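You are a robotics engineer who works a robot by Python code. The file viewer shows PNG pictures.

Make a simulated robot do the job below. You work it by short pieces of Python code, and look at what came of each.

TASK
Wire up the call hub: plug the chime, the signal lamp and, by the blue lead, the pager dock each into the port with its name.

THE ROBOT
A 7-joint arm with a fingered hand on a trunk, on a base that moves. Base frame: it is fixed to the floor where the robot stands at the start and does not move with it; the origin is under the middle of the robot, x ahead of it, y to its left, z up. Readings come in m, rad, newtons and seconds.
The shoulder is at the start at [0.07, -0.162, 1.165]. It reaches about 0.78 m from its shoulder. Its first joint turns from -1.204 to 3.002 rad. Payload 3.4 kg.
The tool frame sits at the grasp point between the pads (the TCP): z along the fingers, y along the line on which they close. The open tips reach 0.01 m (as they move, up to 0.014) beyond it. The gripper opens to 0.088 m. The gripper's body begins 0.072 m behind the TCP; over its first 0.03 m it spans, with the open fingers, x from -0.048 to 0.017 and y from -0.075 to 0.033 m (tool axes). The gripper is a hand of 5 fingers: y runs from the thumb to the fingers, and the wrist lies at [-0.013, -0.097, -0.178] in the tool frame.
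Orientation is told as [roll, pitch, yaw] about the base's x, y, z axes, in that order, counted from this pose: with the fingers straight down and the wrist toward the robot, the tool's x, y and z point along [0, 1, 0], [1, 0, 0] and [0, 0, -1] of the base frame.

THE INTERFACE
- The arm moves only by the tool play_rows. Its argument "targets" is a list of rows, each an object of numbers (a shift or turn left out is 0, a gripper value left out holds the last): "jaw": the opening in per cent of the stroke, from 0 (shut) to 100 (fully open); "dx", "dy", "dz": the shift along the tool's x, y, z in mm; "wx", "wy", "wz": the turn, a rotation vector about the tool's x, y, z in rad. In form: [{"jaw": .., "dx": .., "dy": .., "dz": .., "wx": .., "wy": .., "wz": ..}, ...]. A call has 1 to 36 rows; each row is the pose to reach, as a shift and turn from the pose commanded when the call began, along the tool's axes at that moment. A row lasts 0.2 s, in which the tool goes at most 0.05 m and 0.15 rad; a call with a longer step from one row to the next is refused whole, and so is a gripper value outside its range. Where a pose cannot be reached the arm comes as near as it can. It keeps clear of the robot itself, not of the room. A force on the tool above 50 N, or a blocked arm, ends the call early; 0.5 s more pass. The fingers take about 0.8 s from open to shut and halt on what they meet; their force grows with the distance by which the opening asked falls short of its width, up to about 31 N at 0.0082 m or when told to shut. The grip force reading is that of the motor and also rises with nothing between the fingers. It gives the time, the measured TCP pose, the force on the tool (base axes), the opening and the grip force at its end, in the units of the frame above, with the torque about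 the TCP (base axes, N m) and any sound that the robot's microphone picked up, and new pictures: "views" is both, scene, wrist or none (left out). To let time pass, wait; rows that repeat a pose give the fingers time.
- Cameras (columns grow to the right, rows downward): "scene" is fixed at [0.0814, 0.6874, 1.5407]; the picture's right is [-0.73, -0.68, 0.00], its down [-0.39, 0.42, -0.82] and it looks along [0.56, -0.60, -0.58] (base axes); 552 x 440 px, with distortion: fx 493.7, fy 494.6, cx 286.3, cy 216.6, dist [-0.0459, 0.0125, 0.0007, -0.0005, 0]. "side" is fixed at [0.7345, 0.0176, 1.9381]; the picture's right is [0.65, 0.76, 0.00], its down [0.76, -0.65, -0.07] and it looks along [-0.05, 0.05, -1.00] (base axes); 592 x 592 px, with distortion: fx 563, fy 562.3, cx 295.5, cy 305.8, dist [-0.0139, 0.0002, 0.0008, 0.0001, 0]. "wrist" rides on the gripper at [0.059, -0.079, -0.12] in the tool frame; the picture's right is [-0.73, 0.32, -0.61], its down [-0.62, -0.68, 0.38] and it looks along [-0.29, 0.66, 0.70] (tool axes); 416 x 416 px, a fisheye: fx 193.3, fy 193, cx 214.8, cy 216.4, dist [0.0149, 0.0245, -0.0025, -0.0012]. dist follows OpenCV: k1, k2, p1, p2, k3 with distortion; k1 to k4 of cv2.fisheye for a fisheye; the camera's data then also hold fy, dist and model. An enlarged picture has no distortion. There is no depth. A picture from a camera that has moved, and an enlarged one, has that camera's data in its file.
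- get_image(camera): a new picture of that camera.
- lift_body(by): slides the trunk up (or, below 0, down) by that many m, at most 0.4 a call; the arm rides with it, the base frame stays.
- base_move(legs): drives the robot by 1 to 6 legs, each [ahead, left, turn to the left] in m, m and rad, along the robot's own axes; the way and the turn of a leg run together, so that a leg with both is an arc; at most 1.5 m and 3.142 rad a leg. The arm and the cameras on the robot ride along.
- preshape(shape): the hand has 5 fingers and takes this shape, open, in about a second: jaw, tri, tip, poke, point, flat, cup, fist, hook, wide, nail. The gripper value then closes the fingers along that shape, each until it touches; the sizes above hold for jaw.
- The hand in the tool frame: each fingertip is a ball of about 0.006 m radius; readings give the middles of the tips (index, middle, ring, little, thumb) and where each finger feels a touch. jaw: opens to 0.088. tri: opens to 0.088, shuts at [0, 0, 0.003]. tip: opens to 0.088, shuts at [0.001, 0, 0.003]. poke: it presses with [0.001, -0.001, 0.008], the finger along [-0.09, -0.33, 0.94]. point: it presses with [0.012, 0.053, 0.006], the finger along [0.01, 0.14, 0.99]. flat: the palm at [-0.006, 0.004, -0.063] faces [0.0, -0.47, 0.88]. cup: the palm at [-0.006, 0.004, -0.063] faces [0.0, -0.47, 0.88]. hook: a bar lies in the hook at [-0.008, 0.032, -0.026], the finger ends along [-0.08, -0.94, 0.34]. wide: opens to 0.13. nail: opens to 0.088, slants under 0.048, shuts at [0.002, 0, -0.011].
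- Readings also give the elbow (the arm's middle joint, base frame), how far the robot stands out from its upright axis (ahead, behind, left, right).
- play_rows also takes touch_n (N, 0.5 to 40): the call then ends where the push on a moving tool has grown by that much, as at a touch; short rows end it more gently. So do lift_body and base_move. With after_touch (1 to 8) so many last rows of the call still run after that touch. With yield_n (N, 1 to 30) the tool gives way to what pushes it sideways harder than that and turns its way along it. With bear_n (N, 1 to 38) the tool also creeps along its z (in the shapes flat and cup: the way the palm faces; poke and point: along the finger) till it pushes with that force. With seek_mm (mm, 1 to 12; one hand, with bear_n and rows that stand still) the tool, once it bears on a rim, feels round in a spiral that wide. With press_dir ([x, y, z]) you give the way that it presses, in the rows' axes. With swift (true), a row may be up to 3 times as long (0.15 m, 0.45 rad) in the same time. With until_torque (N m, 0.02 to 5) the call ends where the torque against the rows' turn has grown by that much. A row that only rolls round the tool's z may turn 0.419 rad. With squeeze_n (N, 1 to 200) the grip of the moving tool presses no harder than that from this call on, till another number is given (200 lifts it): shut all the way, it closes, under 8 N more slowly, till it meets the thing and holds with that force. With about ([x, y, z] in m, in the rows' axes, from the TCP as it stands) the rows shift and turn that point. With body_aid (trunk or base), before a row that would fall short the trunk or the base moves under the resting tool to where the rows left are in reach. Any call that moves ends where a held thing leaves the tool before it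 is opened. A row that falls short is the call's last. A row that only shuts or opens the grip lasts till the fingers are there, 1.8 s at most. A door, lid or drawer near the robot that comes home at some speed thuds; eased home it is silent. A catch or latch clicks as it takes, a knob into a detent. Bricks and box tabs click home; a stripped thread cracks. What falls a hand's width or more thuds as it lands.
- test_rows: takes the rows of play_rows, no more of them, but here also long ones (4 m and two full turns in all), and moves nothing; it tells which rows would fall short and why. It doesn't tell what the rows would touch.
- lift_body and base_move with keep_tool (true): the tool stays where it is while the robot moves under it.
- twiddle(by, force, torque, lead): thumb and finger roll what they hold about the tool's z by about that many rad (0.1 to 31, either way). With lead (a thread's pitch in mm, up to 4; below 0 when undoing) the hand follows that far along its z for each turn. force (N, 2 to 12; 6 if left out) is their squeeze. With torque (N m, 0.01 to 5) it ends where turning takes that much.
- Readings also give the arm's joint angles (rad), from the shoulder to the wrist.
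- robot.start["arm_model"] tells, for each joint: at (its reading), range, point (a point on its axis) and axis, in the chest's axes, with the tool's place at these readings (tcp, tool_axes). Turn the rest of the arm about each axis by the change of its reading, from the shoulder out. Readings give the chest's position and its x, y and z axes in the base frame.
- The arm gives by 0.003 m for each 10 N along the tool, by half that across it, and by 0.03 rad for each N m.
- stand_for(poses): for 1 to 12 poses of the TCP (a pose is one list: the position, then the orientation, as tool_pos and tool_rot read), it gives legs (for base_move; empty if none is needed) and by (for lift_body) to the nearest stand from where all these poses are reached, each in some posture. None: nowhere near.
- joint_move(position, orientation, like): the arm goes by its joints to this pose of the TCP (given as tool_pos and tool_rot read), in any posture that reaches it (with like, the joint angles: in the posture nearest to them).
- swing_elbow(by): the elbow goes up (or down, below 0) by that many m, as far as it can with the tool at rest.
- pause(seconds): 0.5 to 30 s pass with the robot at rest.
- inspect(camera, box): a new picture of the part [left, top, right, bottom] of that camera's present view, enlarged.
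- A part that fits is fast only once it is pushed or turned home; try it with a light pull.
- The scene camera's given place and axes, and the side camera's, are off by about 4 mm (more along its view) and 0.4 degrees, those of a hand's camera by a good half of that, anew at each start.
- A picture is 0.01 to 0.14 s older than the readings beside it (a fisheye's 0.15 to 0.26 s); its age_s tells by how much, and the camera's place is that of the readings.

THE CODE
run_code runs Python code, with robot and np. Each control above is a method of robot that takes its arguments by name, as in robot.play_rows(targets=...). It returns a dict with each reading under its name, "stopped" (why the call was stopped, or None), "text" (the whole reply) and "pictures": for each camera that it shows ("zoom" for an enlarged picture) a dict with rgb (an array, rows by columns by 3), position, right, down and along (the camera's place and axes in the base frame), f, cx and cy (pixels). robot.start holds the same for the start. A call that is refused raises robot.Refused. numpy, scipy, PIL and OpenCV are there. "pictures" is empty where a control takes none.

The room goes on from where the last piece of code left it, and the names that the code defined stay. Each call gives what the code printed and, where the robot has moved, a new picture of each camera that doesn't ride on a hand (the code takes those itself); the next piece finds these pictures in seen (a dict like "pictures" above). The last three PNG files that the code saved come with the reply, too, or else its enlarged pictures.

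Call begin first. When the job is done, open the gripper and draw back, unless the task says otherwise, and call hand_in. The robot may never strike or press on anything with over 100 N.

Request:
begin()

```text
The code runs in /workdir/runs/start0.
t: 0.0
tool_pos: [0.2099, 0.1757, 1.1394]
tool_rot: [-0.001, 0.001, -0.001]
contact_force: [-0.4, -0.3, 0.0]
moment: [-0.01, -0.01, 0.02]
opening: 0.0876
grip_force: 0.0
shape: jaw
fingertips: [[0.005, 0.0487, 0.0021], [-0.0093, 0.0501, 0.0035], [-0.0231, 0.0496, 0.0004], [-0.036, 0.0483, -0.0157], [0.0, -0.0498, 0.0012]]
joint angles: [2.651, -0.246, -1.45, 1.99, -1.18, 1.41, -0.913]
elbow: [0.2065, -0.0545, 1.4258]
trunk travel left (down, up): [-0.651, 0.289]
robot x, y, heading: [0.0007, -0.0018, 0.004]
stands out: [0.274, 0.261, 0.261, 0.261]
chest position: [-0.001, 0.0007, 1.1658]
chest axes: [[1.0, 0.0, 0.0], [0.0, 1.0, 0.0002], [0.0, -0.0002, 1.0]]
at 0 s; pictures: scene, side
```

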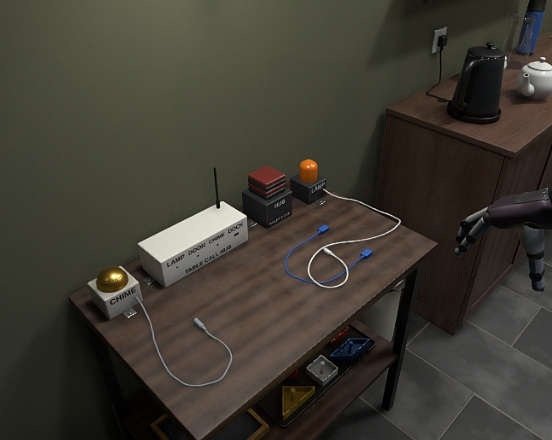

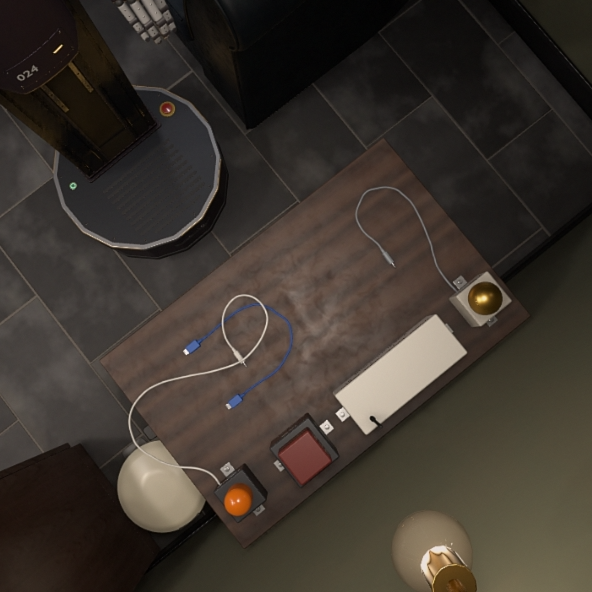

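```python
print(robot.start.keys())
for k,v in robot.start.items():
    if k not in ('pictures','text'): print(k, v)
for k,v in robot.start['pictures'].items():
    print(k, {a:b for a,b in v.items() if a!='rgb'})
r1=robot.inspect(camera='scene', box=[130,190,260,300])
r2=robot.inspect(camera='scene', box=[230,150,350,250])
r3=robot.inspect(camera='scene', box=[270,200,410,310])
print(r1['text'])
print({a:b for a,b in r1['pictures']['zoom'].items() if a!='rgb'})
```

```text
dict_keys(['stopped', 'text', 't', 'tool_pos', 'tool_rot', 'contact_force', 'moment', 'opening', 'grip_force', 'shape', 'fingertips', 'joint angles', 'elbow', 'trunk travel left (down, up)', 'robot x, y, heading', 'stands out', 'chest position', 'chest axes', 'pictures', 'arm_model'])
stopped None
t 0.0
tool_pos [0.2099, 0.1757, 1.1394]
tool_rot [-0.001, 0.001, -0.001]
contact_force [-0.4, -0.3, 0.0]
moment [-0.01, -0.01, 0.02]
opening 0.0876
grip_force 0.0
shape jaw
fingertips [[0.005, 0.0487, 0.0021], [-0.0093, 0.0501, 0.0035], [-0.0231, 0.0496, 0.0004], [-0.036, 0.0483, -0.0157], [0.0, -0.0498, 0.0012]]
joint angles [2.651, -0.246, -1.45, 1.99, -1.18, 1.41, -0.913]
elbow [0.2065, -0.0545, 1.4258]
trunk travel left (down, up) [-0.651, 0.289]
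robot x, y, heading [0.0007, -0.0018, 0.004]
stands out [0.274, 0.261, 0.261, 0.261]
chest position [-0.001, 0.0007, 1.1658]
chest axes [[1.0, 0.0, 0.0], [0.0, 1.0, 0.0002], [0.0, -0.0002, 1.0]]
arm_model {'at': [2.65185, -0.24574, -1.45019, 1.98915, -1.17949, 1.40988, -0.91298], 'range': [[-1.15192, 2.96706], [-0.40143, 2.56563], [-2.56563, 2.56563], [0.03491, 2.51327], [-2.86234, 2.86234], [-1.41372, 1.41372], [-3.00197, 3.00197]], 'point': [[0.07, -0.0949, 0.0], [0.07, -0.1614, 0.0], [0.1123, -0.1389, 0.0794], [0.2047, -0.0588, 0.26], [0.1818, 0.024, 0.2395], [0.1132, 0.1626, 0.1523], [0.1463, 0.1626, 0.1084]], 'axis': [[0.0, -1.0, 0.0002], [0.8824, -0.0001, -0.4705], [0.4563, 0.2434, 0.8559], [-0.8622, -0.1166, 0.4929], [-0.3862, 0.781, -0.4908], [-0.6318, -0.6117, -0.4761], [0.6015, 0.0005, -0.7989]], 'slides': [False, False, False, False, False, False, False], 'tcp': [0.2101, 0.1753, -0.0255], 'tool_axes': [[-0.0005, 1.0, 0.0002], [1.0, 0.0005, -0.0004], [-0.0004, 0.0002, -1.0]]}
scene {'position': array([0.0814, 0.6874, 1.5407]), 'right': array([-0.7287, -0.6848,  0.    ]), 'down': array([-0.3946,  0.4199, -0.8173]), 'along': array([ 0.5597, -0.5956, -0.5762]), 'f': 493.7, 'cx': 286.3, 'cy': 216.6, 'fy': 494.6, 'dist': array([-0.0459,  0.0125,  0.0007, -0.0005,  0.    ]), 'model': 'radial', 'age_s': 0.025}
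wrist {'position': array([0.1319, 0.235 , 1.2593]), 'right': array([ 0.323 , -0.7257,  0.6075]), 'down': array([-0.681 , -0.624 , -0.3832]), 'along': array([ 0.6571, -0.2899, -0.6958]), 'f': 193.3, 'cx': 214.8, 'cy': 216.4, 'fy': 193.0, 'dist': array([ 0.0149,  0.0245, -0.0025, -0.0012]), 'model': 'fisheye', 'age_s': 0.208}
side {'position': array([0.7345, 0.0176, 1.9381]), 'right': array([0.6489, 0.7609, 0.    ]), 'down': array([ 0.7589, -0.6472, -0.0721]), 'along': array([-0.0549,  0.0468, -0.9974]), 'f': 563.0, 'cx': 295.5, 'cy': 305.8, 'fy': 562.3, 'dist': array([-0.0139,  0.0002,  0.0008,  0.0001,  0.    ]), 'model': 'radial', 'age_s': 0.037}
4.01 times; it has an f, cx and cy of its own
{'position': array([0.0814, 0.6874, 1.5407]), 'right': array([-0.7287, -0.6848,  0.    ]), 'down': array([-0.3946,  0.4199, -0.8173]), 'along': array([ 0.5597, -0.5956, -0.5762]), 'f': 1981.0, 'cx': 643.8, 'cy': 107.0, 'age_s': 0.025}
at 0 s; pictures: 002_zoom.png, 003_zoom.png, 004_zoom.png
```

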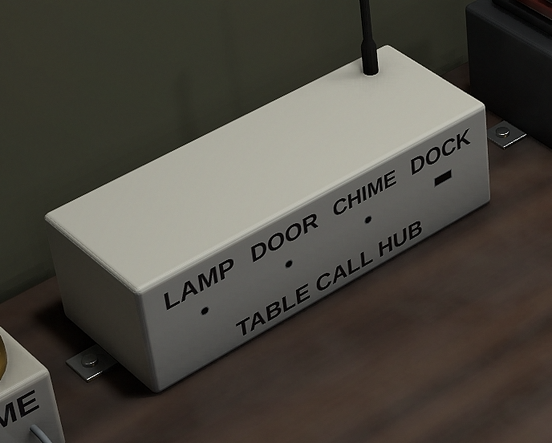

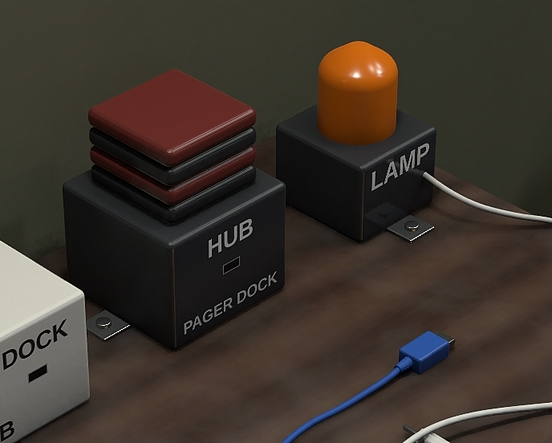

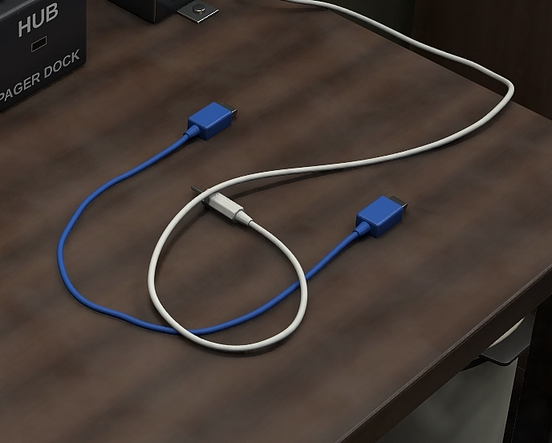

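```python
z1=robot.inspect(camera='side', box=[170,280,310,420])
z2=robot.inspect(camera='side', box=[340,170,520,350])
z3=robot.inspect(camera='side', box=[260,310,470,520])
```

```text
at 0 s; pictures: 005_zoom.png, 006_zoom.png, 007_zoom.png
```

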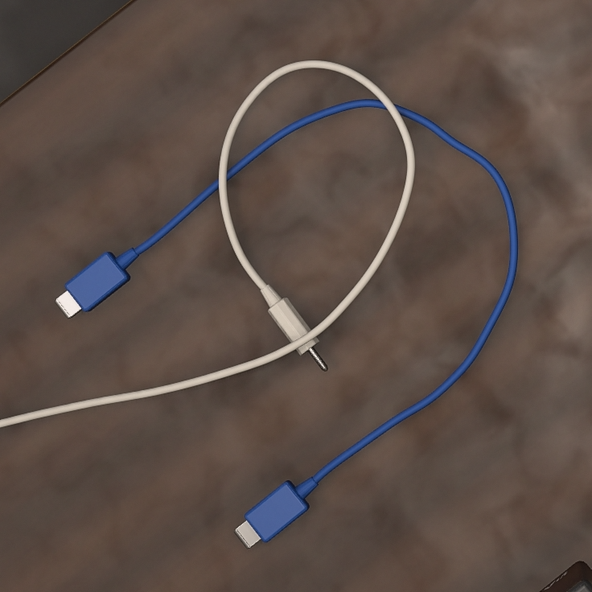

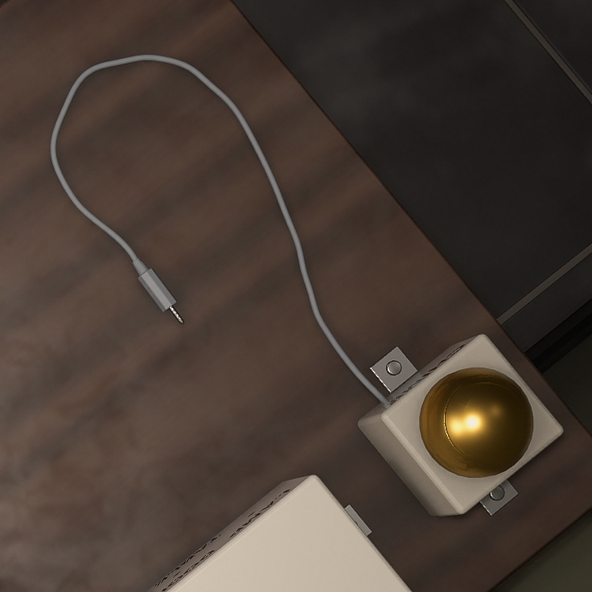

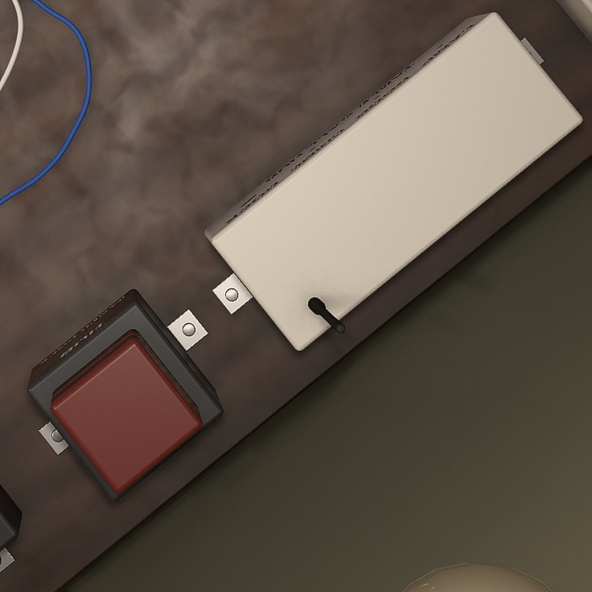

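```python
import cv2, time
from PIL import Image, ImageDraw
from scipy.spatial.transform import Rotation as Rot
np.set_printoptions(precision=4, suppress=True)
def camR(c): return np.array([c['right'],c['down'],c['along']],float)
def ray(c,u,v):
    f=c['f']; fy=c.get('fy',f)
    K=np.array([[f,0,c['cx']],[0,fy,c['cy']],[0,0,1.]])
    p=np.array([[[u,v]]],float)
    m=c.get('model')
    if m=='fisheye':
        n=cv2.fisheye.undistortPoints(p,K,np.array(c['dist'],float))[0,0]
    elif m=='radial':
        n=cv2.undistortPoints(p,K,np.array(c['dist'],float))[0,0]
    else: n=np.array([(u-c['cx'])/f,(v-c['cy'])/fy])
    d=camR(c).T@np.array([n[0],n[1],1.])
    return np.array(c['position'],float), d/np.linalg.norm(d)
def proj(c,P):
    P=np.atleast_2d(np.array(P,float))
    q=(P-np.array(c['position']))@camR(c).T
    f=c['f']; fy=c.get('fy',f)
    K=np.array([[f,0,c['cx']],[0,fy,c['cy']],[0,0,1.]])
    m=c.get('model')
    if m=='fisheye':
        o=cv2.fisheye.projectPoints(q[None],np.zeros(3),np.zeros(3),K,np.array(c['dist'],float))[0][0]
    elif m=='radial':
        o=cv2.projectPoints(q,np.zeros(3),np.zeros(3),K,np.array(c['dist'],float))[0][:,0]
    else:
        o=np.c_[q[:,0]/q[:,2]*f+c['cx'],q[:,1]/q[:,2]*fy+c['cy']]
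    return o if len(o)>1 else o[0]
def tri(*obs):
    A=np.zeros((3,3));b=np.zeros(3);rs=[]
    for c,u,v in obs:
        o,d=ray(c,u,v); M=np.eye(3)-np.outer(d,d);A+=M;b+=M@o;rs.append((o,M))
    P=np.linalg.solve(A,b)
    return P,[round(float(np.linalg.norm(M@(P-o)))*1000,1) for o,M in rs]
def onz(c,u,v,z):
    o,d=ray(c,u,v); return o+d*(z-o[2])/d[2]
def onplane(c,u,v,p0,n):
    o,d=ray(c,u,v); return o+d*np.dot(np.array(p0)-o,n)/np.dot(d,n)
S1=r1['pictures']['zoom'];S2=r2['pictures']['zoom'];S3=r3['pictures']['zoom']
T1=z1['pictures']['zoom'];T2=z2['pictures']['zoom'];T3=z3['pictures']['zoom']
SC=robot.start['pictures']['scene'];SD=robot.start['pictures']['side']
print('hub top FL',tri((S1,141,294),(T3,497,13)))
print('hub top FR',tri((S1,485,105),(T3,214,240)))
print('hub top BL',tri((S1,46,216),(T3,582,120)))
print('hub top BR',tri((S1,387,45),(T3,300,351)))
print('screw hub R',tri((S1,503,131),(T3,231,294)))
print('screw dock',tri((S2,105,322),(T3,188,329)))
print('ant base',tri((S1,371,71),(T3,315,303)))
print('table corners',tri((SC,438,243),(SD,98,359)), tri((SC,68,295),(SD,529,317)))
print('white tip',tri((S3,192,186),(T1,325,369)))
print('blue A',tri((S3,212,116),(T1,277,512)))
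print('blue B',tri((S3,382,211),(T1,97,282)))
Image.fromarray(robot.start['pictures']['wrist']['rgb']).resize((832,832)).save('w.png')
```

```text
hub top FL (array([0.8657, 0.2688, 0.8202]), [4.7, 4.7])
hub top FR (array([0.8568, 0.0135, 0.8219]), [3.4, 3.4])
hub top BL (array([0.962 , 0.2654, 0.8213]), [3.0, 3.0])
hub top BR (array([0.9544, 0.0096, 0.8213]), [2.6, 2.6])
screw hub R (array([ 0.8899, -0.012 ,  0.7729]), [17.0, 17.0])
screw dock (array([ 0.9027, -0.0434,  0.7484]), [2.6, 2.6])
ant base (array([0.9357, 0.0391, 0.8239]), [2.7, 2.7])
table corners (array([ 0.4835, -0.3173,  0.7464]), [0.6, 0.6]) (array([1.0091, 0.4361, 0.7432]), [0.6, 0.6])
white tip (array([ 0.6999, -0.0899,  0.7504]), [2.0, 2.0])
blue A (array([ 0.7374, -0.1536,  0.7536]), [3.2, 3.2])
blue B (array([ 0.5926, -0.1487,  0.7541]), [3.1, 3.1])
at 0 s; pictures: w.png
```

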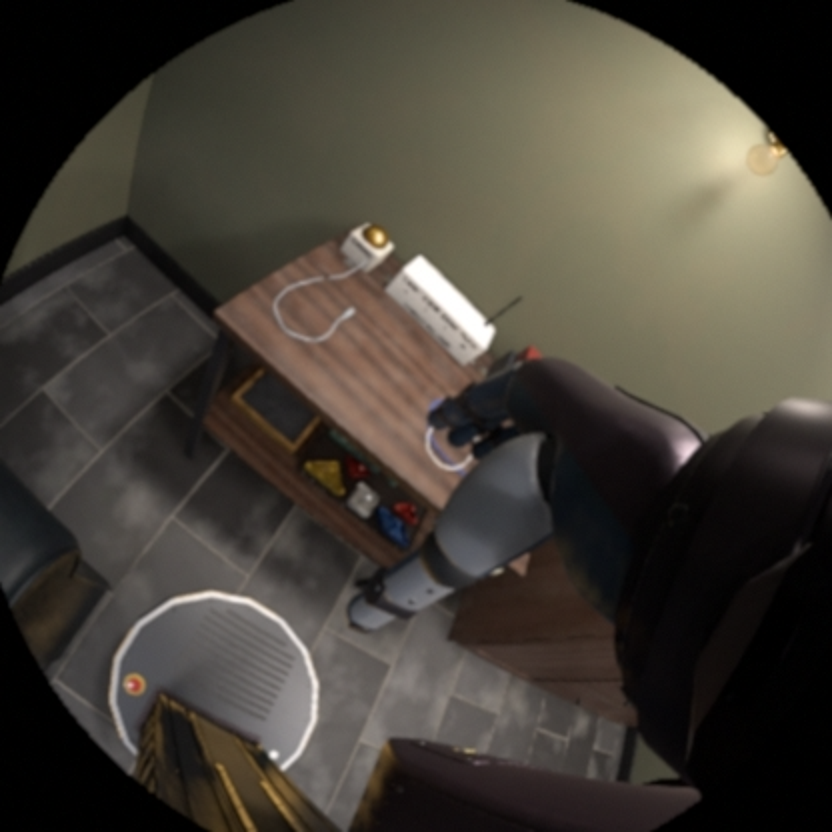

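```python
for sh in ['tri','tip','nail']:
    r=robot.preshape(shape=sh); print(sh,r['opening'],r['fingertips'])
    for j in [35,12,0]:
        r=robot.play_rows(targets=[{'jaw':j}]*2); print('  ',j,r['opening'],r['grip_force'],r['fingertips'])
    robot.play_rows(targets=[{'jaw':100}]*2)
print(r['text'])
a=robot.inspect(camera='side', box=[170,325,260,415])
b=robot.inspect(camera='scene', box=[305,210,385,274])
c=robot.inspect(camera='scene', box=[215,185,305,257])
```

```text
tri 0.0866 [[0.0068, 0.0488, 0.0016], [-0.0067, 0.0502, 0.0031], [-0.0211, -0.0068, -0.042], [-0.0306, -0.0083, -0.047], [0.0, -0.0498, 0.0012]]
   35 0.0293 0.1 [[0.0073, 0.0214, 0.0025], [-0.0065, 0.021, 0.0027], [-0.0204, -0.0056, -0.0465], [-0.0302, -0.0076, -0.0521], [0.0005, -0.0209, 0.0029]]
   12 0.0084 0.1 [[0.0087, 0.0107, 0.0044], [-0.0075, 0.0112, 0.0032], [-0.0204, -0.0056, -0.0465], [-0.0302, -0.0076, -0.0521], [-0.0001, -0.0117, 0.0028]]
   0 0.0 30.7 [[0.0055, -0.0024, 0.0011], [-0.008, 0.0009, 0.0022], [-0.0206, -0.0063, -0.0491], [-0.0302, -0.0053, -0.0548], [0.0, 0.0014, -0.0001]]
tip 0.086 [[-0.0001, 0.0479, 0.0023], [-0.0068, -0.0035, -0.0383], [-0.0212, -0.006, -0.0455], [-0.0305, -0.0066, -0.0516], [-0.0008, -0.0497, 0.0008]]
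   35 0.0291 0.0 [[-0.0001, 0.0211, 0.0027], [-0.0067, -0.0026, -0.0397], [-0.0212, -0.006, -0.0455], [-0.0305, -0.0066, -0.0516], [-0.0008, -0.0219, 0.0027]]
   12 0.0108 0.2 [[0.0011, 0.0101, 0.0029], [-0.0077, -0.0026, -0.0389], [-0.0213, -0.0061, -0.047], [-0.0314, -0.0068, -0.0527], [-0.0009, -0.0109, 0.0014]]
   0 0.0 31.2 [[0.0073, -0.0217, -0.0134], [-0.007, -0.0011, -0.0435], [-0.0207, -0.0064, -0.0491], [-0.03, -0.0061, -0.0539], [-0.0035, 0.0126, -0.0062]]
nail 0.0827 [[0.0, 0.0486, 0.0018], [-0.0079, -0.0033, -0.0403], [-0.0214, -0.0053, -0.047], [-0.0306, -0.0074, -0.0529], [0.0003, -0.0499, 0.0008]]
   35 0.0301 0.0 [[0.0009, 0.0208, -0.0113], [-0.0085, -0.0027, -0.0385], [-0.0213, -0.0054, -0.0463], [-0.0303, -0.008, -0.0515], [0.0018, -0.0207, -0.0104]]
   12 0.0103 0.1 [[0.0022, 0.0113, -0.0118], [-0.0067, -0.0032, -0.0401], [-0.0213, -0.0054, -0.0463], [-0.0304, -0.0069, -0.0525], [0.0012, -0.0107, -0.0119]]
   0 0.0 31.1 [[0.0038, 0.0019, -0.0107], [-0.0074, -0.0035, -0.0429], [-0.0214, -0.0059, -0.049], [-0.0295, -0.0071, -0.0543], [0.0014, -0.0042, -0.0119]]
t: 23.2
tool_pos: [0.2099, 0.1757, 1.1394]
tool_rot: [-0.001, 0.001, -0.001]
contact_force: [-0.1, 0.2, 0.4]
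mean force: [-0.07, -0.24, 0.0]
moment: [0.0, 0.0, 0.03]
opening: 0.0
grip_force: 31.1
shape: nail
fingertips: [[0.0038, 0.0019, -0.0107], [-0.0074, -0.0035, -0.0429], [-0.0214, -0.0059, -0.049], [-0.0295, -0.0071, -0.0543], [0.0014, -0.0042, -0.0119]]
joint angles: [2.651, -0.246, -1.45, 1.99, -1.18, 1.41, -0.913]
elbow: [0.2065, -0.0545, 1.4258]
joints allow a turn about the tool's z of: [0.0, -1.92]
trunk travel left (down, up): [-0.651, 0.289]
robot x, y, heading: [0.0007, -0.0018, 0.004]
stands out: [0.274, 0.261, 0.261, 0.261]
chest position: [-0.001, 0.0007, 1.1658]
chest axes: [[1.0, 0.0, 0.0], [0.0, 1.0, 0.0002], [0.0, -0.0002, 1.0]]
at 30 s; pictures: scene, side, 023_zoom.png, 024_zoom.png, 025_zoom.png
```

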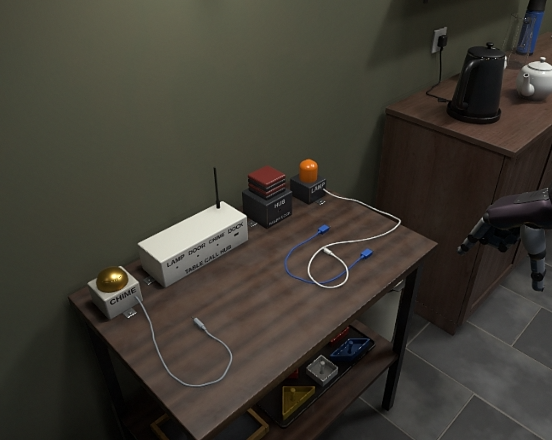

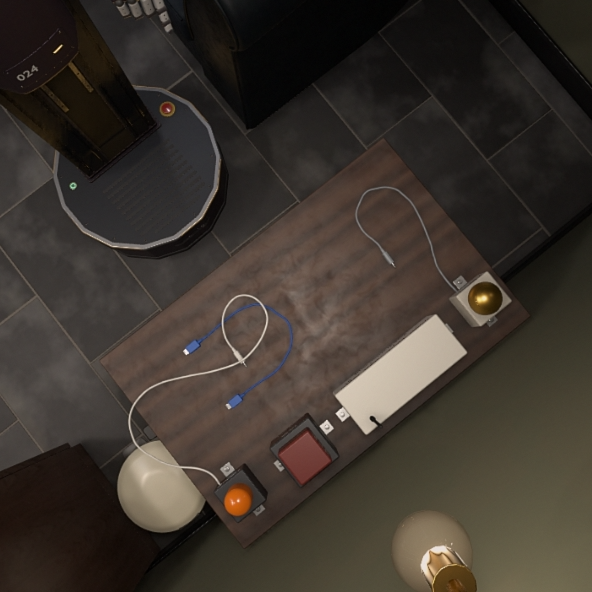

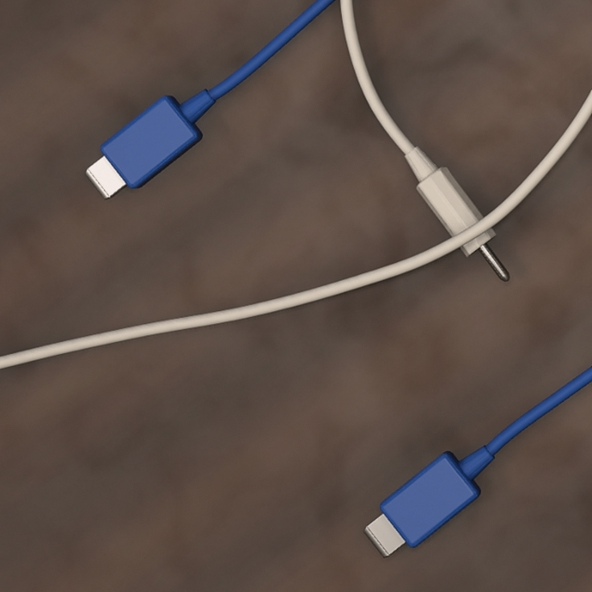

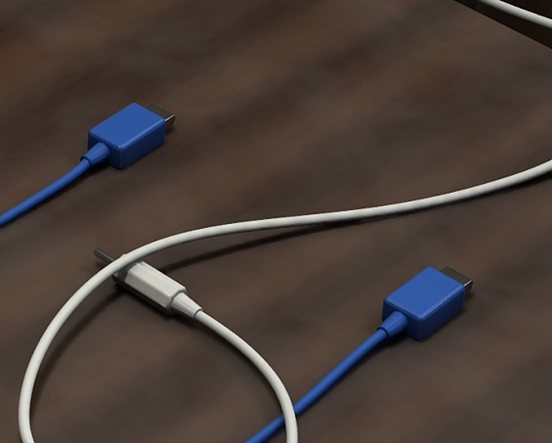

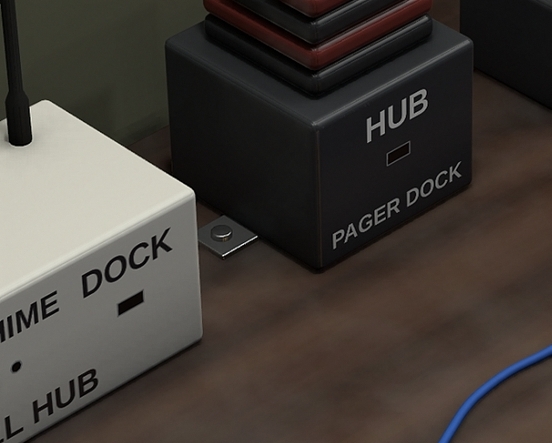

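```python
def zoom(cam,P=None,uv=None,half=46,save=None):
    c={'scene':SC,'side':SD}.get(cam)
    if uv is None: uv=proj(c,P)
    W,H={'scene':(552,440),'side':(592,592),'wrist':(416,416)}[cam]
    hx=half; hy=half*H/W
    u=min(max(uv[0],hx),W-hx); v=min(max(uv[1],hy),H-hy)
    r=robot.inspect(camera=cam,box=[int(round(u-hx)),int(round(v-hy)),int(round(u+hx)),int(round(v+hy))])
    z=r['pictures']['zoom']
    if save: Image.fromarray(z['rgb']).save(save)
    return z
def up(z,box,k=4,name='u.png',grid=10):
    im=Image.fromarray(z['rgb']).crop(box).resize(((box[2]-box[0])*k,(box[3]-box[1])*k),Image.BICUBIC)
    d=ImageDraw.Draw(im)
    if grid:
        for x in range((box[0]//grid+1)*grid,box[2],grid):
            X=(x-box[0]+.5)*k; d.line([(X,0),(X,6)],fill=(255,255,0)); 
            if x%(2*grid)==0: d.text((X+2,6),str(x),fill=(255,255,0))
        for y in range((box[1]//grid+1)*grid,box[3],grid):
            Y=(y-box[1]+.5)*k; d.line([(0,Y),(6,Y)],fill=(255,255,0)); 
            if y%(2*grid)==0: d.text((8,Y-4),str(y),fill=(255,255,0))
    if name: im.save(name)
    return im
AM=robot.start['arm_model']
at=np.array(AM['at']);rng=np.array(AM['range']);pts=np.array(AM['point']);axs=np.array(AM['axis']);axs/=np.linalg.norm(axs,axis=1)[:,None]
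def FK(q):
    R=np.eye(3);t=np.zeros(3);J=[]
    for i in range(7):
        J.append((R@pts[i]+t,R@axs[i]))
        Ri=Rot.from_rotvec(axs[i]*(q[i]-at[i])).as_matrix()
        t=t+R@(pts[i]-Ri@pts[i]);R=R@Ri
    return R@np.array(AM['tcp'])+t,R@np.array(AM['tool_axes']).T,J
R0=np.array([[0,1,0],[1,0,0],[0,0,-1.]]).T
def rpy2R(r): return Rot.from_euler('xyz',r).as_matrix()@R0
def R2rpy(R): return Rot.from_matrix(R@R0.T).as_euler('xyz')
def Rz(a): return Rot.from_euler('z',a).as_matrix()
def Rtool(head,tilt=0.):
    # tool x along heading 'head', fingers down; tilt>0 leans the hand back (fingers point forward)
    return Rz(head)@Rot.from_euler('y',-tilt).as_matrix()@np.array([[1,0,0],[0,-1,0],[0,0,-1.]]).T
from scipy.optimize import least_squares
def IK(p,R,base,hz,q0=None,n=4):
    Rb=Rz(base[2]); pc=Rb.T@(np.array(p)-np.array([base[0],base[1],hz])); Rc=Rb.T@R
    mid=rng.mean(1);hw=(rng[:,1]-rng[:,0])/2
    best=None
    rs=np.random.RandomState(0)
    for k in range(n):
        s=np.clip(q0,rng[:,0]+.01,rng[:,1]-.01) if (k==0 and q0 is not None) else mid+hw*rs.uniform(-.7,.7,7)
        def f(q):
            a,B,_=FK(q); return np.r_[(a-pc)*100,Rot.from_matrix(B@Rc.T).as_rotvec()*30,0.3*((q-mid)/hw)**3]
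        o=least_squares(f,s,bounds=(rng[:,0],rng[:,1]),max_nfev=60)
        if best is None or o.cost<best.cost: best=o
    q=best.x; a,B,J=FK(q)
    return q,np.linalg.norm(a-pc),np.min(np.minimum(q-rng[:,0],rng[:,1]-q)),Rb@J[3][0]+np.array([base[0],base[1],hz])
print('floor things', onz(SD,248,128,0),onz(SD,200,70,0),onz(SD,400,15,0), onz(SD,248,128,0.4))
print('table', [onz(SD,u,v,0.747) for u,v in [(98,359),(384,139),(529,317),(247,547)]])
print('chime plug',onz(T2,157,289,.752),onz(T2,182,322,.752))
print(R2rpy(Rtool(0,0.15)))
for base in [(0.15,0,0),(0.15,0.15,0),(0.15,0.15,-0.4),(0.15,0.15,0.4),(0.17,0.2,0.7)]:
  for hz in [1.1,1.25]:
    print(base,hz)
    for p in [(0.69,0.23,0.755),(0.84,0.11,0.785),(0.84,0.23,0.785)]:
        q,e,m,el=IK(p,Rtool(0,0.1),base,hz)
        print('   ',p,q.round(2),round(e,4),round(m,2),el.round(2))
```

```text
floor things [0.0379 0.3906 0.    ] [-0.2373  0.3979  0.    ] [0.0712 1.0782 0.    ] [0.1817 0.3137 0.4   ]
table [array([ 0.4841, -0.3167,  0.747 ]), array([0.5168, 0.4558, 0.747 ]), array([1.0086, 0.4353, 0.747 ]), array([ 0.9837, -0.3264,  0.747 ])]
chime plug [0.7184 0.2895 0.752 ] [0.7452 0.2876 0.752 ]
[ 0.15    0.     -1.5708]
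(0.15, 0, 0) 1.1
    (0.69, 0.23, 0.755) [ 1.48 -0.4  -2.14  0.83  1.56 -1.41  2.84] 0.0877 0.0 [ 0.49 -0.02  1.06]
    (0.84, 0.11, 0.785) [ 1.43 -0.4  -2.21  0.33  1.53 -1.41  2.38] 0.0922 0.0 [ 0.49 -0.02  1.04]
    (0.84, 0.23, 0.785) [ 1.42 -0.4  -1.91  0.5   1.26 -1.41  2.53] 0.1425 0.0 [ 0.49 -0.02  1.05]
(0.15, 0, 0) 1.25
    (0.69, 0.23, 0.755) [ 1.   -0.4  -1.79  0.57  0.87 -1.41  2.76] 0.1155 0.0 [ 0.45 -0.02  1.1 ]
    (0.84, 0.11, 0.785) [ 1.1  -0.4  -1.66  0.2   0.8  -1.29  2.41] 0.131 0.0 [ 0.46 -0.01  1.12]
    (0.84, 0.23, 0.785) [ 1.09 -0.4  -1.57  0.41  0.71 -1.34  2.54] 0.18 0.0 [ 0.46 -0.01  1.12]
(0.15, 0.15, 0) 1.1
    (0.69, 0.23, 0.755) [ 1.55 -0.4  -2.48  0.78  1.86 -1.41  2.72] 0.0197 0.0 [0.5  0.13 1.07]
    (0.84, 0.11, 0.785) [ 1.4  -0.27 -2.28  0.2   1.57 -1.41  2.17] 0.0496 0.0 [0.5  0.09 1.03]
    (0.84, 0.23, 0.785) [ 1.42 -0.4  -2.31  0.27  1.62 -1.41  2.32] 0.0824 0.0 [0.49 0.13 1.04]
(0.15, 0.15, 0) 1.25
    (0.69, 0.23, 0.755) [ 0.98 -0.4  -1.84  0.31  0.9  -1.41  2.58] 0.0476 0.0 [0.44 0.13 1.09]
    (0.84, 0.11, 0.785) [ 1.1  -0.21 -1.58  0.2   0.74 -1.25  2.27] 0.088 0.17 [0.48 0.08 1.12]
    (0.84, 0.23, 0.785) [ 1.11 -0.37 -1.71  0.2   0.85 -1.28  2.39] 0.1209 0.03 [0.47 0.13 1.12]
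(0.15, 0.15, -0.4) 1.1
    (0.69, 0.23, 0.755) [ 1.43 -0.4  -2.03  1.06  1.27 -1.41  2.74] 0.0851 0.0 [0.46 0.   1.05]
    (0.84, 0.11, 0.785) [ 1.35 -0.4  -1.75  0.57  0.94 -1.41  2.26] 0.1034 0.0 [0.45 0.01 1.04]
    (0.84, 0.23, 0.785) [ 1.35 -0.4  -1.73  0.78  0.94 -1.41  2.43] 0.1481 0.0 [0.45 0.01 1.03]
(0.15, 0.15, -0.4) 1.25
    (0.69, 0.23, 0.755) [ 0.86 -0.4  -1.72  0.75  0.53 -1.41  2.57] 0.1026 0.0 [0.4  0.03 1.07]
    (0.84, 0.11, 0.785) [ 1.04 -0.4  -1.57  0.47  0.53 -1.27  2.28] 0.14 0.0 [0.43 0.02 1.11]
    (0.84, 0.23, 0.785) [ 1.   -0.4  -1.57  0.68  0.51 -1.34  2.41] 0.1818 0.0 [0.42 0.02 1.1 ]
(0.15, 0.15, 0.4) 1.1
    (0.69, 0.23, 0.755) [ 1.65  0.04 -2.53  1.12  1.89 -1.39  2.93] 0.0 0.03 [0.56 0.15 1.1 ]
    (0.84, 0.11, 0.785) [ 1.32 -0.03  1.53  0.23 -2.14 -1.41  1.93] 0.0038 0.0 [0.56 0.13 1.02]
    (0.84, 0.23, 0.785) [ 1.39 -0.19  2.12  0.22 -2.73 -1.41  2.13] 0.0363 0.0 [0.54 0.18 1.03]
(0.15, 0.15, 0.4) 1.25
    (0.69, 0.23, 0.755) [ 0.92 -0.3   1.03  0.21  1.42  1.36 -0.77] 0.0055 0.06 [0.48 0.19 1.08]
    (0.84, 0.11, 0.785) [ 1.04 -0.01  1.03  0.2  -1.62 -1.2   2.07] 0.043 0.17 [0.54 0.11 1.1 ]
    (0.84, 0.23, 0.785) [ 1.03 -0.13  0.41  0.2  -1.05 -1.32  2.21] 0.0739 0.09 [0.52 0.16 1.11]
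(0.17, 0.2, 0.7) 1.1
    (0.69, 0.23, 0.755) [ 1.7  -0.4   2.41  1.67 -2.66 -0.61  1.93] 0.0001 0.0 [0.48 0.39 1.12]
    (0.84, 0.11, 0.785) [ 1.31 -0.02  1.67  1.16 -1.99 -1.05  1.36] 0.0 0.36 [0.57 0.3  1.02]
    (0.84, 0.23, 0.785) [ 1.35 -0.1   1.71  0.86 -2.19 -1.24  1.73] 0.0 0.18 [0.56 0.32 1.03]
(0.17, 0.2, 0.7) 1.25
    (0.69, 0.23, 0.755) [ 1.06 -0.4   1.92  1.19 -2.12 -0.82  1.89] 0.0001 0.0 [0.46 0.36 1.1 ]
    (0.84, 0.11, 0.785) [ 0.94  0.24  1.44  0.45 -1.75 -1.12  1.85] 0.0001 0.29 [0.58 0.2  1.08]
    (0.84, 0.23, 0.785) [ 1.05  0.17  1.66  0.21 -2.13 -1.22  2.16] 0.0185 0.17 [0.58 0.23 1.1 ]
at 30 s; pictures: none, as the robot has not moved
```

```python
def IK2(p,R,base,hz,q0=None,n=3,seed=0):
    Rb=Rz(base[2]); pc=Rb.T@(np.array(p)-np.array([base[0],base[1],hz])); Rc=Rb.T@R
    mid=rng.mean(1);hw=(rng[:,1]-rng[:,0])/2
    rs=np.random.RandomState(seed);out=[]
    for k in range(n):
        q=np.array(q0,float) if (k==0 and q0 is not None) else mid+hw*rs.uniform(-.7,.7,7)
        for it in range(70):
            a,B,J=FK(q)
            e=np.r_[pc-a,0.3*Rot.from_matrix(Rc@B.T).as_rotvec()]
            Jm=np.array([np.r_[np.cross(ax,a-pt),0.3*ax] for pt,ax in J]).T
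            Ji=Jm.T@np.linalg.inv(Jm@Jm.T+1e-4*np.eye(6))
            g=-0.25*((q-mid)/hw)**5 if it<60 else np.zeros(7)
            dq=Ji@e+(np.eye(7)-Ji@Jm)@g
            m=np.abs(dq).max()
            if m>0.5: dq*=0.5/m
            q=np.clip(q+dq,rng[:,0],rng[:,1])
        a,B,J=FK(q)
        err=np.linalg.norm(np.r_[pc-a,0.3*Rot.from_matrix(Rc@B.T).as_rotvec()])
        out.append((q,err,np.min(np.minimum(q-rng[:,0],rng[:,1]-q)),Rb@J[3][0]+np.array([base[0],base[1],hz])))
    return max(out,key=lambda o:o[2]-100*o[1])
t0=time.time()
PS=[(0.715,0.29,0.757),(0.83,0.11,0.785),(0.835,0.23,0.785),(0.672,-0.087,0.757)]
for base in [(0.2,0.0,0.7),(0.2,0.0,1.1),(0.2,0.12,0.7),(0.2,0.12,1.0),(0.2,0.12,1.3)]:
  for hz in [1.05,1.2]:
    s=''
    for p in PS:
        q,e,m,el=IK2(p,Rtool(0,0.1),base,hz,q0=[1.3,0,1.7,1.1,-2,-1,1.4],n=1)
        s+=' | %.3f %.2f el%s'%(e,m,el.round(2))
    print(base,hz,s)
print(time.time()-t0)
print(robot.stand_for(poses=[list(p)+list(R2rpy(Rtool(0,0.1))) for p in PS[:3]])['text'])
z=robot.inspect(camera='side',box=[100,0,420,320])
```

```text
(0.2, 0.0, 0.7) 1.05  | 0.145 0.00 el[0.54 0.17 0.99] | 0.000 0.03 el[0.54 0.17 1.01] | 0.068 0.05 el[0.54 0.17 1.01] | 0.003 0.00 el[0.52 0.19 1.08]
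(0.2, 0.0, 0.7) 1.2  | 0.071 0.00 el[0.55 0.13 1.06] | 0.015 0.00 el[0.6  0.06 1.08] | 0.073 0.10 el[0.53 0.15 1.08] | 0.004 0.00 el[0.5  0.17 1.08]
(0.2, 0.0, 1.1) 1.05  | 0.001 0.00 el[0.46 0.29 1.01] | 0.000 0.19 el[0.54 0.25 1.  ] | 0.022 0.00 el[0.57 0.23 1.02] | 0.000 0.23 el[0.53 0.25 0.97]
(0.2, 0.0, 1.1) 1.2  | 0.023 0.00 el[0.52 0.22 1.06] | 0.000 0.20 el[0.55 0.2  1.05] | 0.026 0.02 el[0.56 0.2  1.07] | 0.000 0.27 el[0.46 0.2  0.99]
(0.2, 0.12, 0.7) 1.05  | 0.087 0.00 el[0.51 0.31 1.08] | 0.000 0.12 el[0.55 0.28 0.99] | 0.000 0.02 el[0.55 0.28 1.01] | 0.000 0.23 el[0.57 0.26 0.99]
(0.2, 0.12, 0.7) 1.2  | 0.055 0.00 el[0.49 0.28 1.05] | 0.000 0.25 el[0.55 0.23 1.05] | 0.010 0.00 el[0.58 0.21 1.07] | 0.000 0.17 el[0.51 0.23 1.  ]
(0.2, 0.12, 1.0) 1.05  | 0.024 0.00 el[0.45 0.39 1.02] | 0.000 0.33 el[0.57 0.33 0.99] | 0.000 0.15 el[0.55 0.35 1.  ] | 0.000 0.28 el[0.61 0.27 0.96]
(0.2, 0.12, 1.0) 1.2  | 0.000 0.07 el[0.45 0.35 1.05] | 0.000 0.34 el[0.56 0.28 1.03] | 0.000 0.16 el[0.56 0.29 1.06] | 0.000 0.41 el[0.5  0.23 0.95]
(0.2, 0.12, 1.3) 1.05  | 0.000 0.25 el[0.44 0.44 1.  ] | 0.000 0.39 el[0.59 0.36 0.98] | 0.000 0.23 el[0.55 0.39 1.  ] | 0.000 0.35 el[0.67 0.24 1.05]
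(0.2, 0.12, 1.3) 1.2  | 0.000 0.30 el[0.44 0.4  1.04] | 0.000 0.35 el[0.56 0.31 1.02] | 0.000 0.24 el[0.56 0.34 1.04] | 0.000 0.27 el[0.48 0.22 0.92]
4.699438095092773
legs: [[0.375, 0.15, 0.0], [0.0, 0.0, 0.262]]
by: -0.1
at 33 s; pictures: scene, side, 028_zoom.png
```

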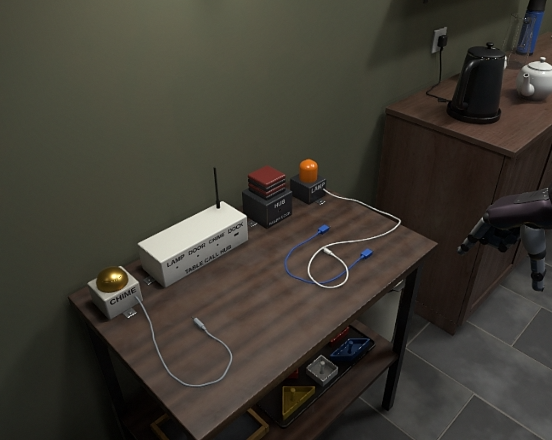

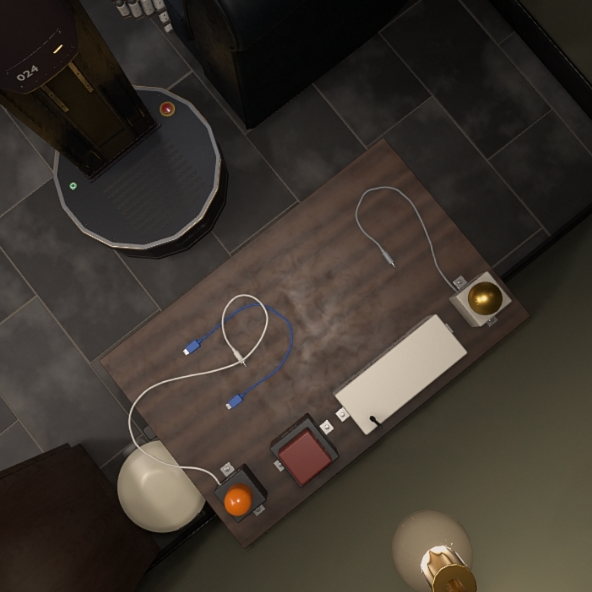

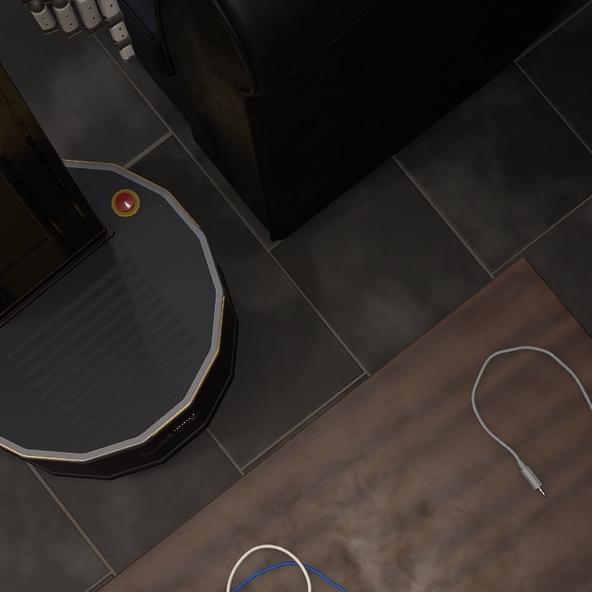

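```python
REF={}
REF['s_hubL']=zoom('scene',uv=(175,262),half=46,save='a.png')
REF['s_hubR']=zoom('scene',uv=(215,240),half=46,save='b.png')
REF['s_dock']=zoom('scene',uv=(275,205),half=46)
REF['s_chimeplug']=zoom('scene',uv=(200,325),half=46,save='c.png')
REF['s_chime']=zoom('scene',uv=(120,295),half=46)
REF['s_blue']=zoom('scene',uv=(340,245),half=46)
REF['t_hubL']=zoom('side',uv=(435,345),half=49)
REF['t_hubR']=zoom('side',uv=(360,405),half=49)
REF['t_dock']=zoom('side',uv=(305,450),half=49)
REF['t_chimeplug']=zoom('side',uv=(388,258),half=49)
REF['t_blue']=zoom('side',uv=(220,370),half=49)
REF['t_chime']=zoom('side',uv=(480,300),half=49)
import pickle; pickle.dump(REF,open('ref.pkl','wb'))
```

```text
at 41 s; pictures: a.png, b.png, c.png
```

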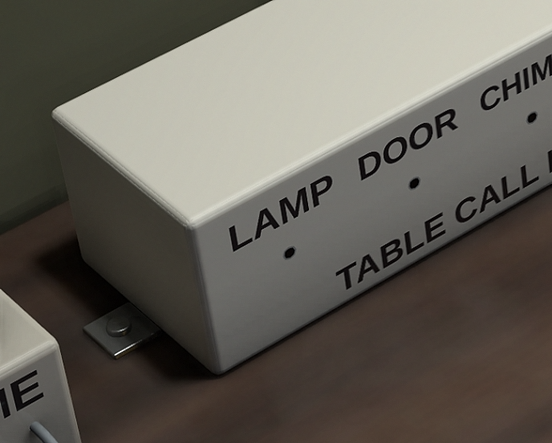

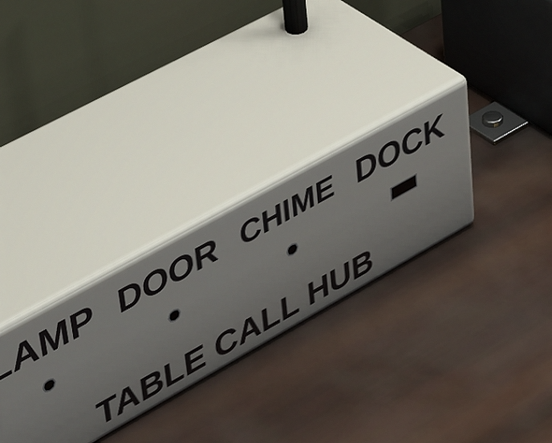

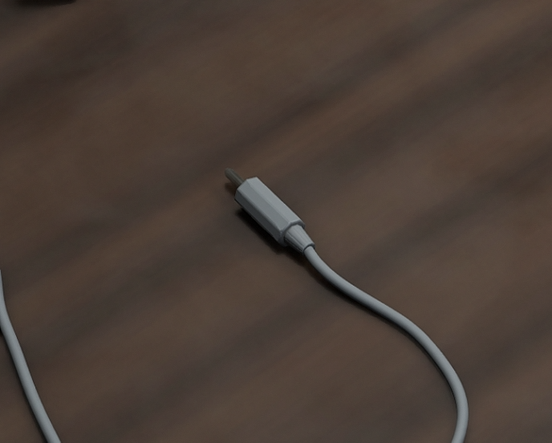

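```python
r=robot.preshape(shape='tri')
r=robot.base_move(legs=[[0.19,0.06,0.0],[0,0,1.25]])
print(r['text'])
```

```text
t: 48.5
tool_pos: [0.1096, 0.317, 1.1401]
tool_rot: [0.0, 0.0, 1.197]
contact_force: [-0.2, 0.5, 0.9]
moment: [0.0, 0.0, -0.03]
opening: 0.0813
grip_force: 0.0
shape: tri
fingertips: [[0.0072, 0.0497, 0.0022], [-0.0071, 0.0504, 0.0032], [-0.0209, -0.0059, -0.0473], [-0.0309, -0.007, -0.052], [0.0008, -0.0499, 0.0005]]
joint angles: [2.651, -0.246, -1.45, 1.99, -1.18, 1.41, -0.913]
elbow: [0.3264, 0.2261, 1.4254]
trunk travel left (down, up): [-0.651, 0.289]
robot x, y, heading: [0.1972, 0.0572, 1.197]
stands out: [0.274, 0.261, 0.261, 0.261]
chest position: [0.1947, 0.058, 1.164]
chest axes: [[0.3652, 0.9309, 0.0], [-0.9309, 0.3652, 0.0], [0.0, 0.0, 1.0]]
at 49 s; pictures: scene, side
```

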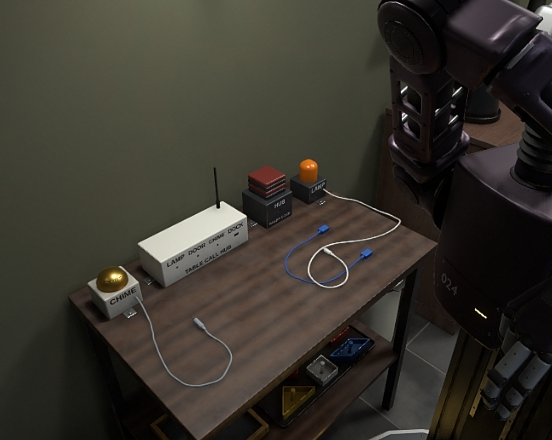

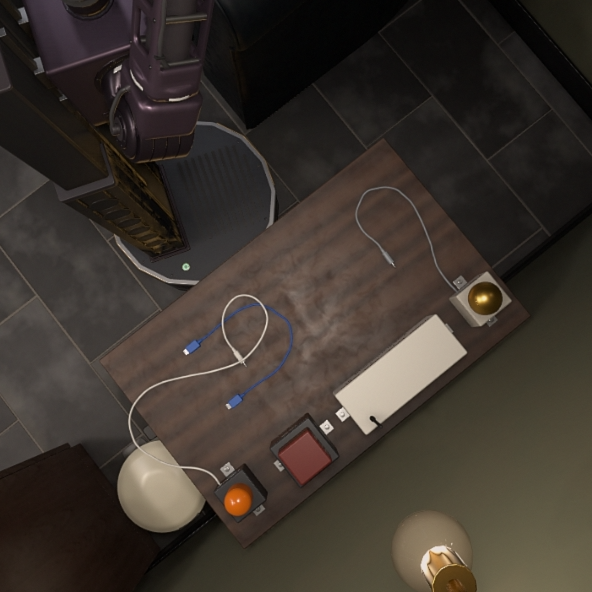

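```python
r=robot.base_move(legs=[[0.05,0.02,0.08]])
print(r['text'])
ST={'r':r}
def cur():
    r=ST['r']; return np.array(r['tool_pos']),rpy2R(r['tool_rot'])
def basepose():
    r=ST['r']; c=r['chest position']; ax=np.array(r['chest axes'])
    return (c[0],c[1],np.arctan2(ax[0][1],ax[0][0])),c[2]
b,hz=basepose(); print(b,hz)
for p in [(0.68,0.25,0.92)]+PS:
    for q0 in ([1.3,0,1.7,1.1,-2,-1,1.4],[1.3,0.3,1.7,1.1,1.1,1,-1.7],[1.3,0.5,-1,1.1,1,-1,1.4],[1.3,0.5,-1,1.1,-2,1,-1.7]):
        q,e,m,el=IK2(p,Rtool(0,0.1),b,hz,q0=q0,n=1)
        print(p,q.round(2),round(e,4),round(m,2),el.round(2))
```

```text
t: 52.5
tool_pos: [0.0847, 0.361, 1.1398]
tool_rot: [0.0, -0.001, 1.278]
contact_force: [-0.4, 0.6, 0.4]
moment: [0.01, 0.0, 0.0]
opening: 0.0813
grip_force: 0.1
shape: tri
fingertips: [[0.0072, 0.0497, 0.0022], [-0.0071, 0.0504, 0.0032], [-0.0209, -0.0059, -0.0473], [-0.0309, -0.007, -0.052], [0.0008, -0.0499, 0.0005]]
joint angles: [2.651, -0.246, -1.45, 1.99, -1.18, 1.41, -0.913]
elbow: [0.3065, 0.2912, 1.4282]
trunk travel left (down, up): [-0.651, 0.289]
robot x, y, heading: [0.1918, 0.1096, 1.284]
stands out: [0.274, 0.261, 0.261, 0.261]
chest position: [0.1928, 0.1103, 1.1645]
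chest axes: [[0.289, 0.9573, 0.0005], [-0.9573, 0.289, 0.0004], [0.0002, -0.0006, 1.0]]
(0.1928, 0.1103, np.float64(1.2776058175789833)) 1.1645
(0.68, 0.25, 0.92) [ 1.54 -0.25  1.79  1.98 -2.06 -1.06  1.35] 0.0 0.15 [0.41 0.44 1.15]
(0.68, 0.25, 0.92) [ 1.74 -0.18  2.    1.98  0.86  0.86 -1.62] 0.0 0.22 [0.43 0.43 1.21]
(0.68, 0.25, 0.92) [ 1.53  1.54 -1.54  2.2   1.5  -1.41  3.  ] 0.3358 0.0 [0.67 0.08 1.16]
(0.68, 0.25, 0.92) [ 2.02  1.49 -2.12  2.   -1.53  1.41  0.24] 0.2563 0.0 [0.67 0.09 1.17]
(0.715, 0.29, 0.757) [ 1.14 -0.11  1.83  1.43 -1.87 -1.13  1.72] 0.0 0.29 [0.44 0.4  1.03]
(0.715, 0.29, 0.757) [ 1.23 -0.09  1.95  1.43  1.15  1.03 -1.38] 0.0 0.32 [0.45 0.41 1.05]
(0.715, 0.29, 0.757) [ 1.37  1.11 -2.17  1.44  1.53 -1.41  3.  ] 0.0773 0.0 [0.67 0.2  1.12]
(0.715, 0.29, 0.757) [ 1.39  1.1  -2.21  1.43 -1.59  1.41  0.11] 0.0025 0.0 [0.67 0.2  1.12]
(0.83, 0.11, 0.785) [ 1.02  0.37  1.83  1.34 -1.66 -1.06  1.27] 0.0 0.35 [0.57 0.31 1.01]
(0.83, 0.11, 0.785) [ 1.1   0.39  1.92  1.34  1.37  0.97 -1.86] 0.0 0.45 [0.57 0.32 1.03]
(0.83, 0.11, 0.785) [ 0.42  1.55 -1.2   1.34  1.35 -1.34  2.8 ] 0.0 0.07 [0.67 0.06 1.14]
(0.83, 0.11, 0.785) [ 0.46  1.55 -1.25  1.34 -1.79  1.34 -0.35] 0.0 0.07 [0.67 0.06 1.14]
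(0.835, 0.23, 0.785) [ 1.12  0.29  1.76  1.06 -1.88 -1.2   1.65] 0.0 0.22 [0.55 0.34 1.03]
(0.835, 0.23, 0.785) [ 1.2   0.31  1.89  1.06  1.09  1.11 -1.45] 0.0 0.31 [0.56 0.35 1.05]
(0.835, 0.23, 0.785) [ 1.29  1.23 -2.03  1.07  1.49 -1.41  2.79] 0.0106 0.0 [0.67 0.16 1.12]
(0.835, 0.23, 0.785) [ 1.32  1.23 -2.08  1.06 -1.63  1.41 -0.35] 0.0061 0.0 [0.67 0.16 1.12]
(0.672, -0.087, 0.757) [ 0.59  0.29  2.17  1.91 -0.85 -1.1   0.5 ] 0.0 0.32 [0.52 0.24 0.92]
(0.672, -0.087, 0.757) [ 0.46  0.21  2.07  1.91  2.34  1.23 -2.51] 0.0 0.18 [0.49 0.22 0.89]
(0.672, -0.087, 0.757) [ 1.63  2.33 -2.51  1.91  0.75 -1.33  2.87] 0.0 0.06 [ 0.54 -0.13  1.13]
(0.672, -0.087, 0.757) [-0.15  1.75 -1.57  1.91 -2.3   0.61  0.53] 0.0 0.56 [0.66 0.05 1.19]
at 53 s; pictures: scene, side
```

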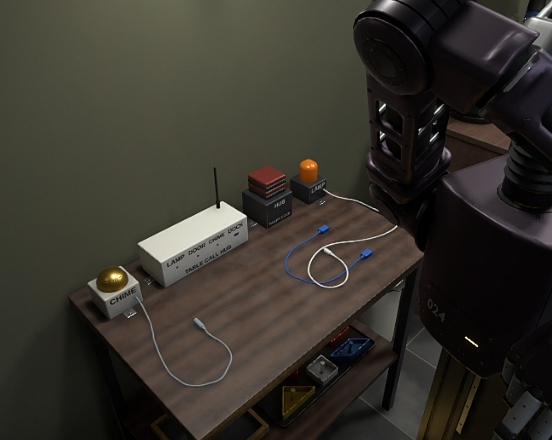

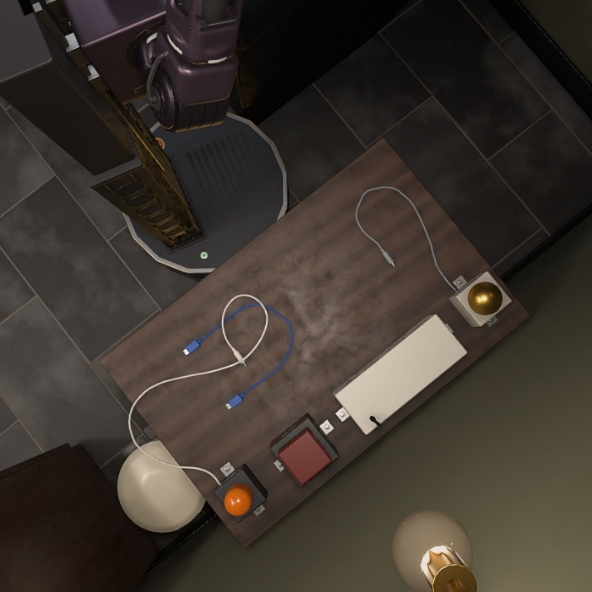

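```python
p=(0.66,0.25,1.0)
q,e,m,el=IK2(p,Rtool(0,0.1),b,hz,q0=[1.74,-0.18,2.,1.98,0.86,0.86,-1.62],n=1); print(q,e,m,el)
try:
    r=robot.joint_move(position=list(p),orientation=list(R2rpy(Rtool(0,0.1))),like=[float(x) for x in q]); ST['r']=r
    print(r['text'])
except robot.Refused as ex: print('refused',ex)
```

```text
[ 2.0223 -0.2434  2.0037  2.0815  0.5644  0.8833 -1.5152] 3.105293621334988e-16 0.15805403567857199 [0.4015 0.4136 1.2873]
refused it found no way there; nothing moved
at 55 s; pictures: scene, side
```

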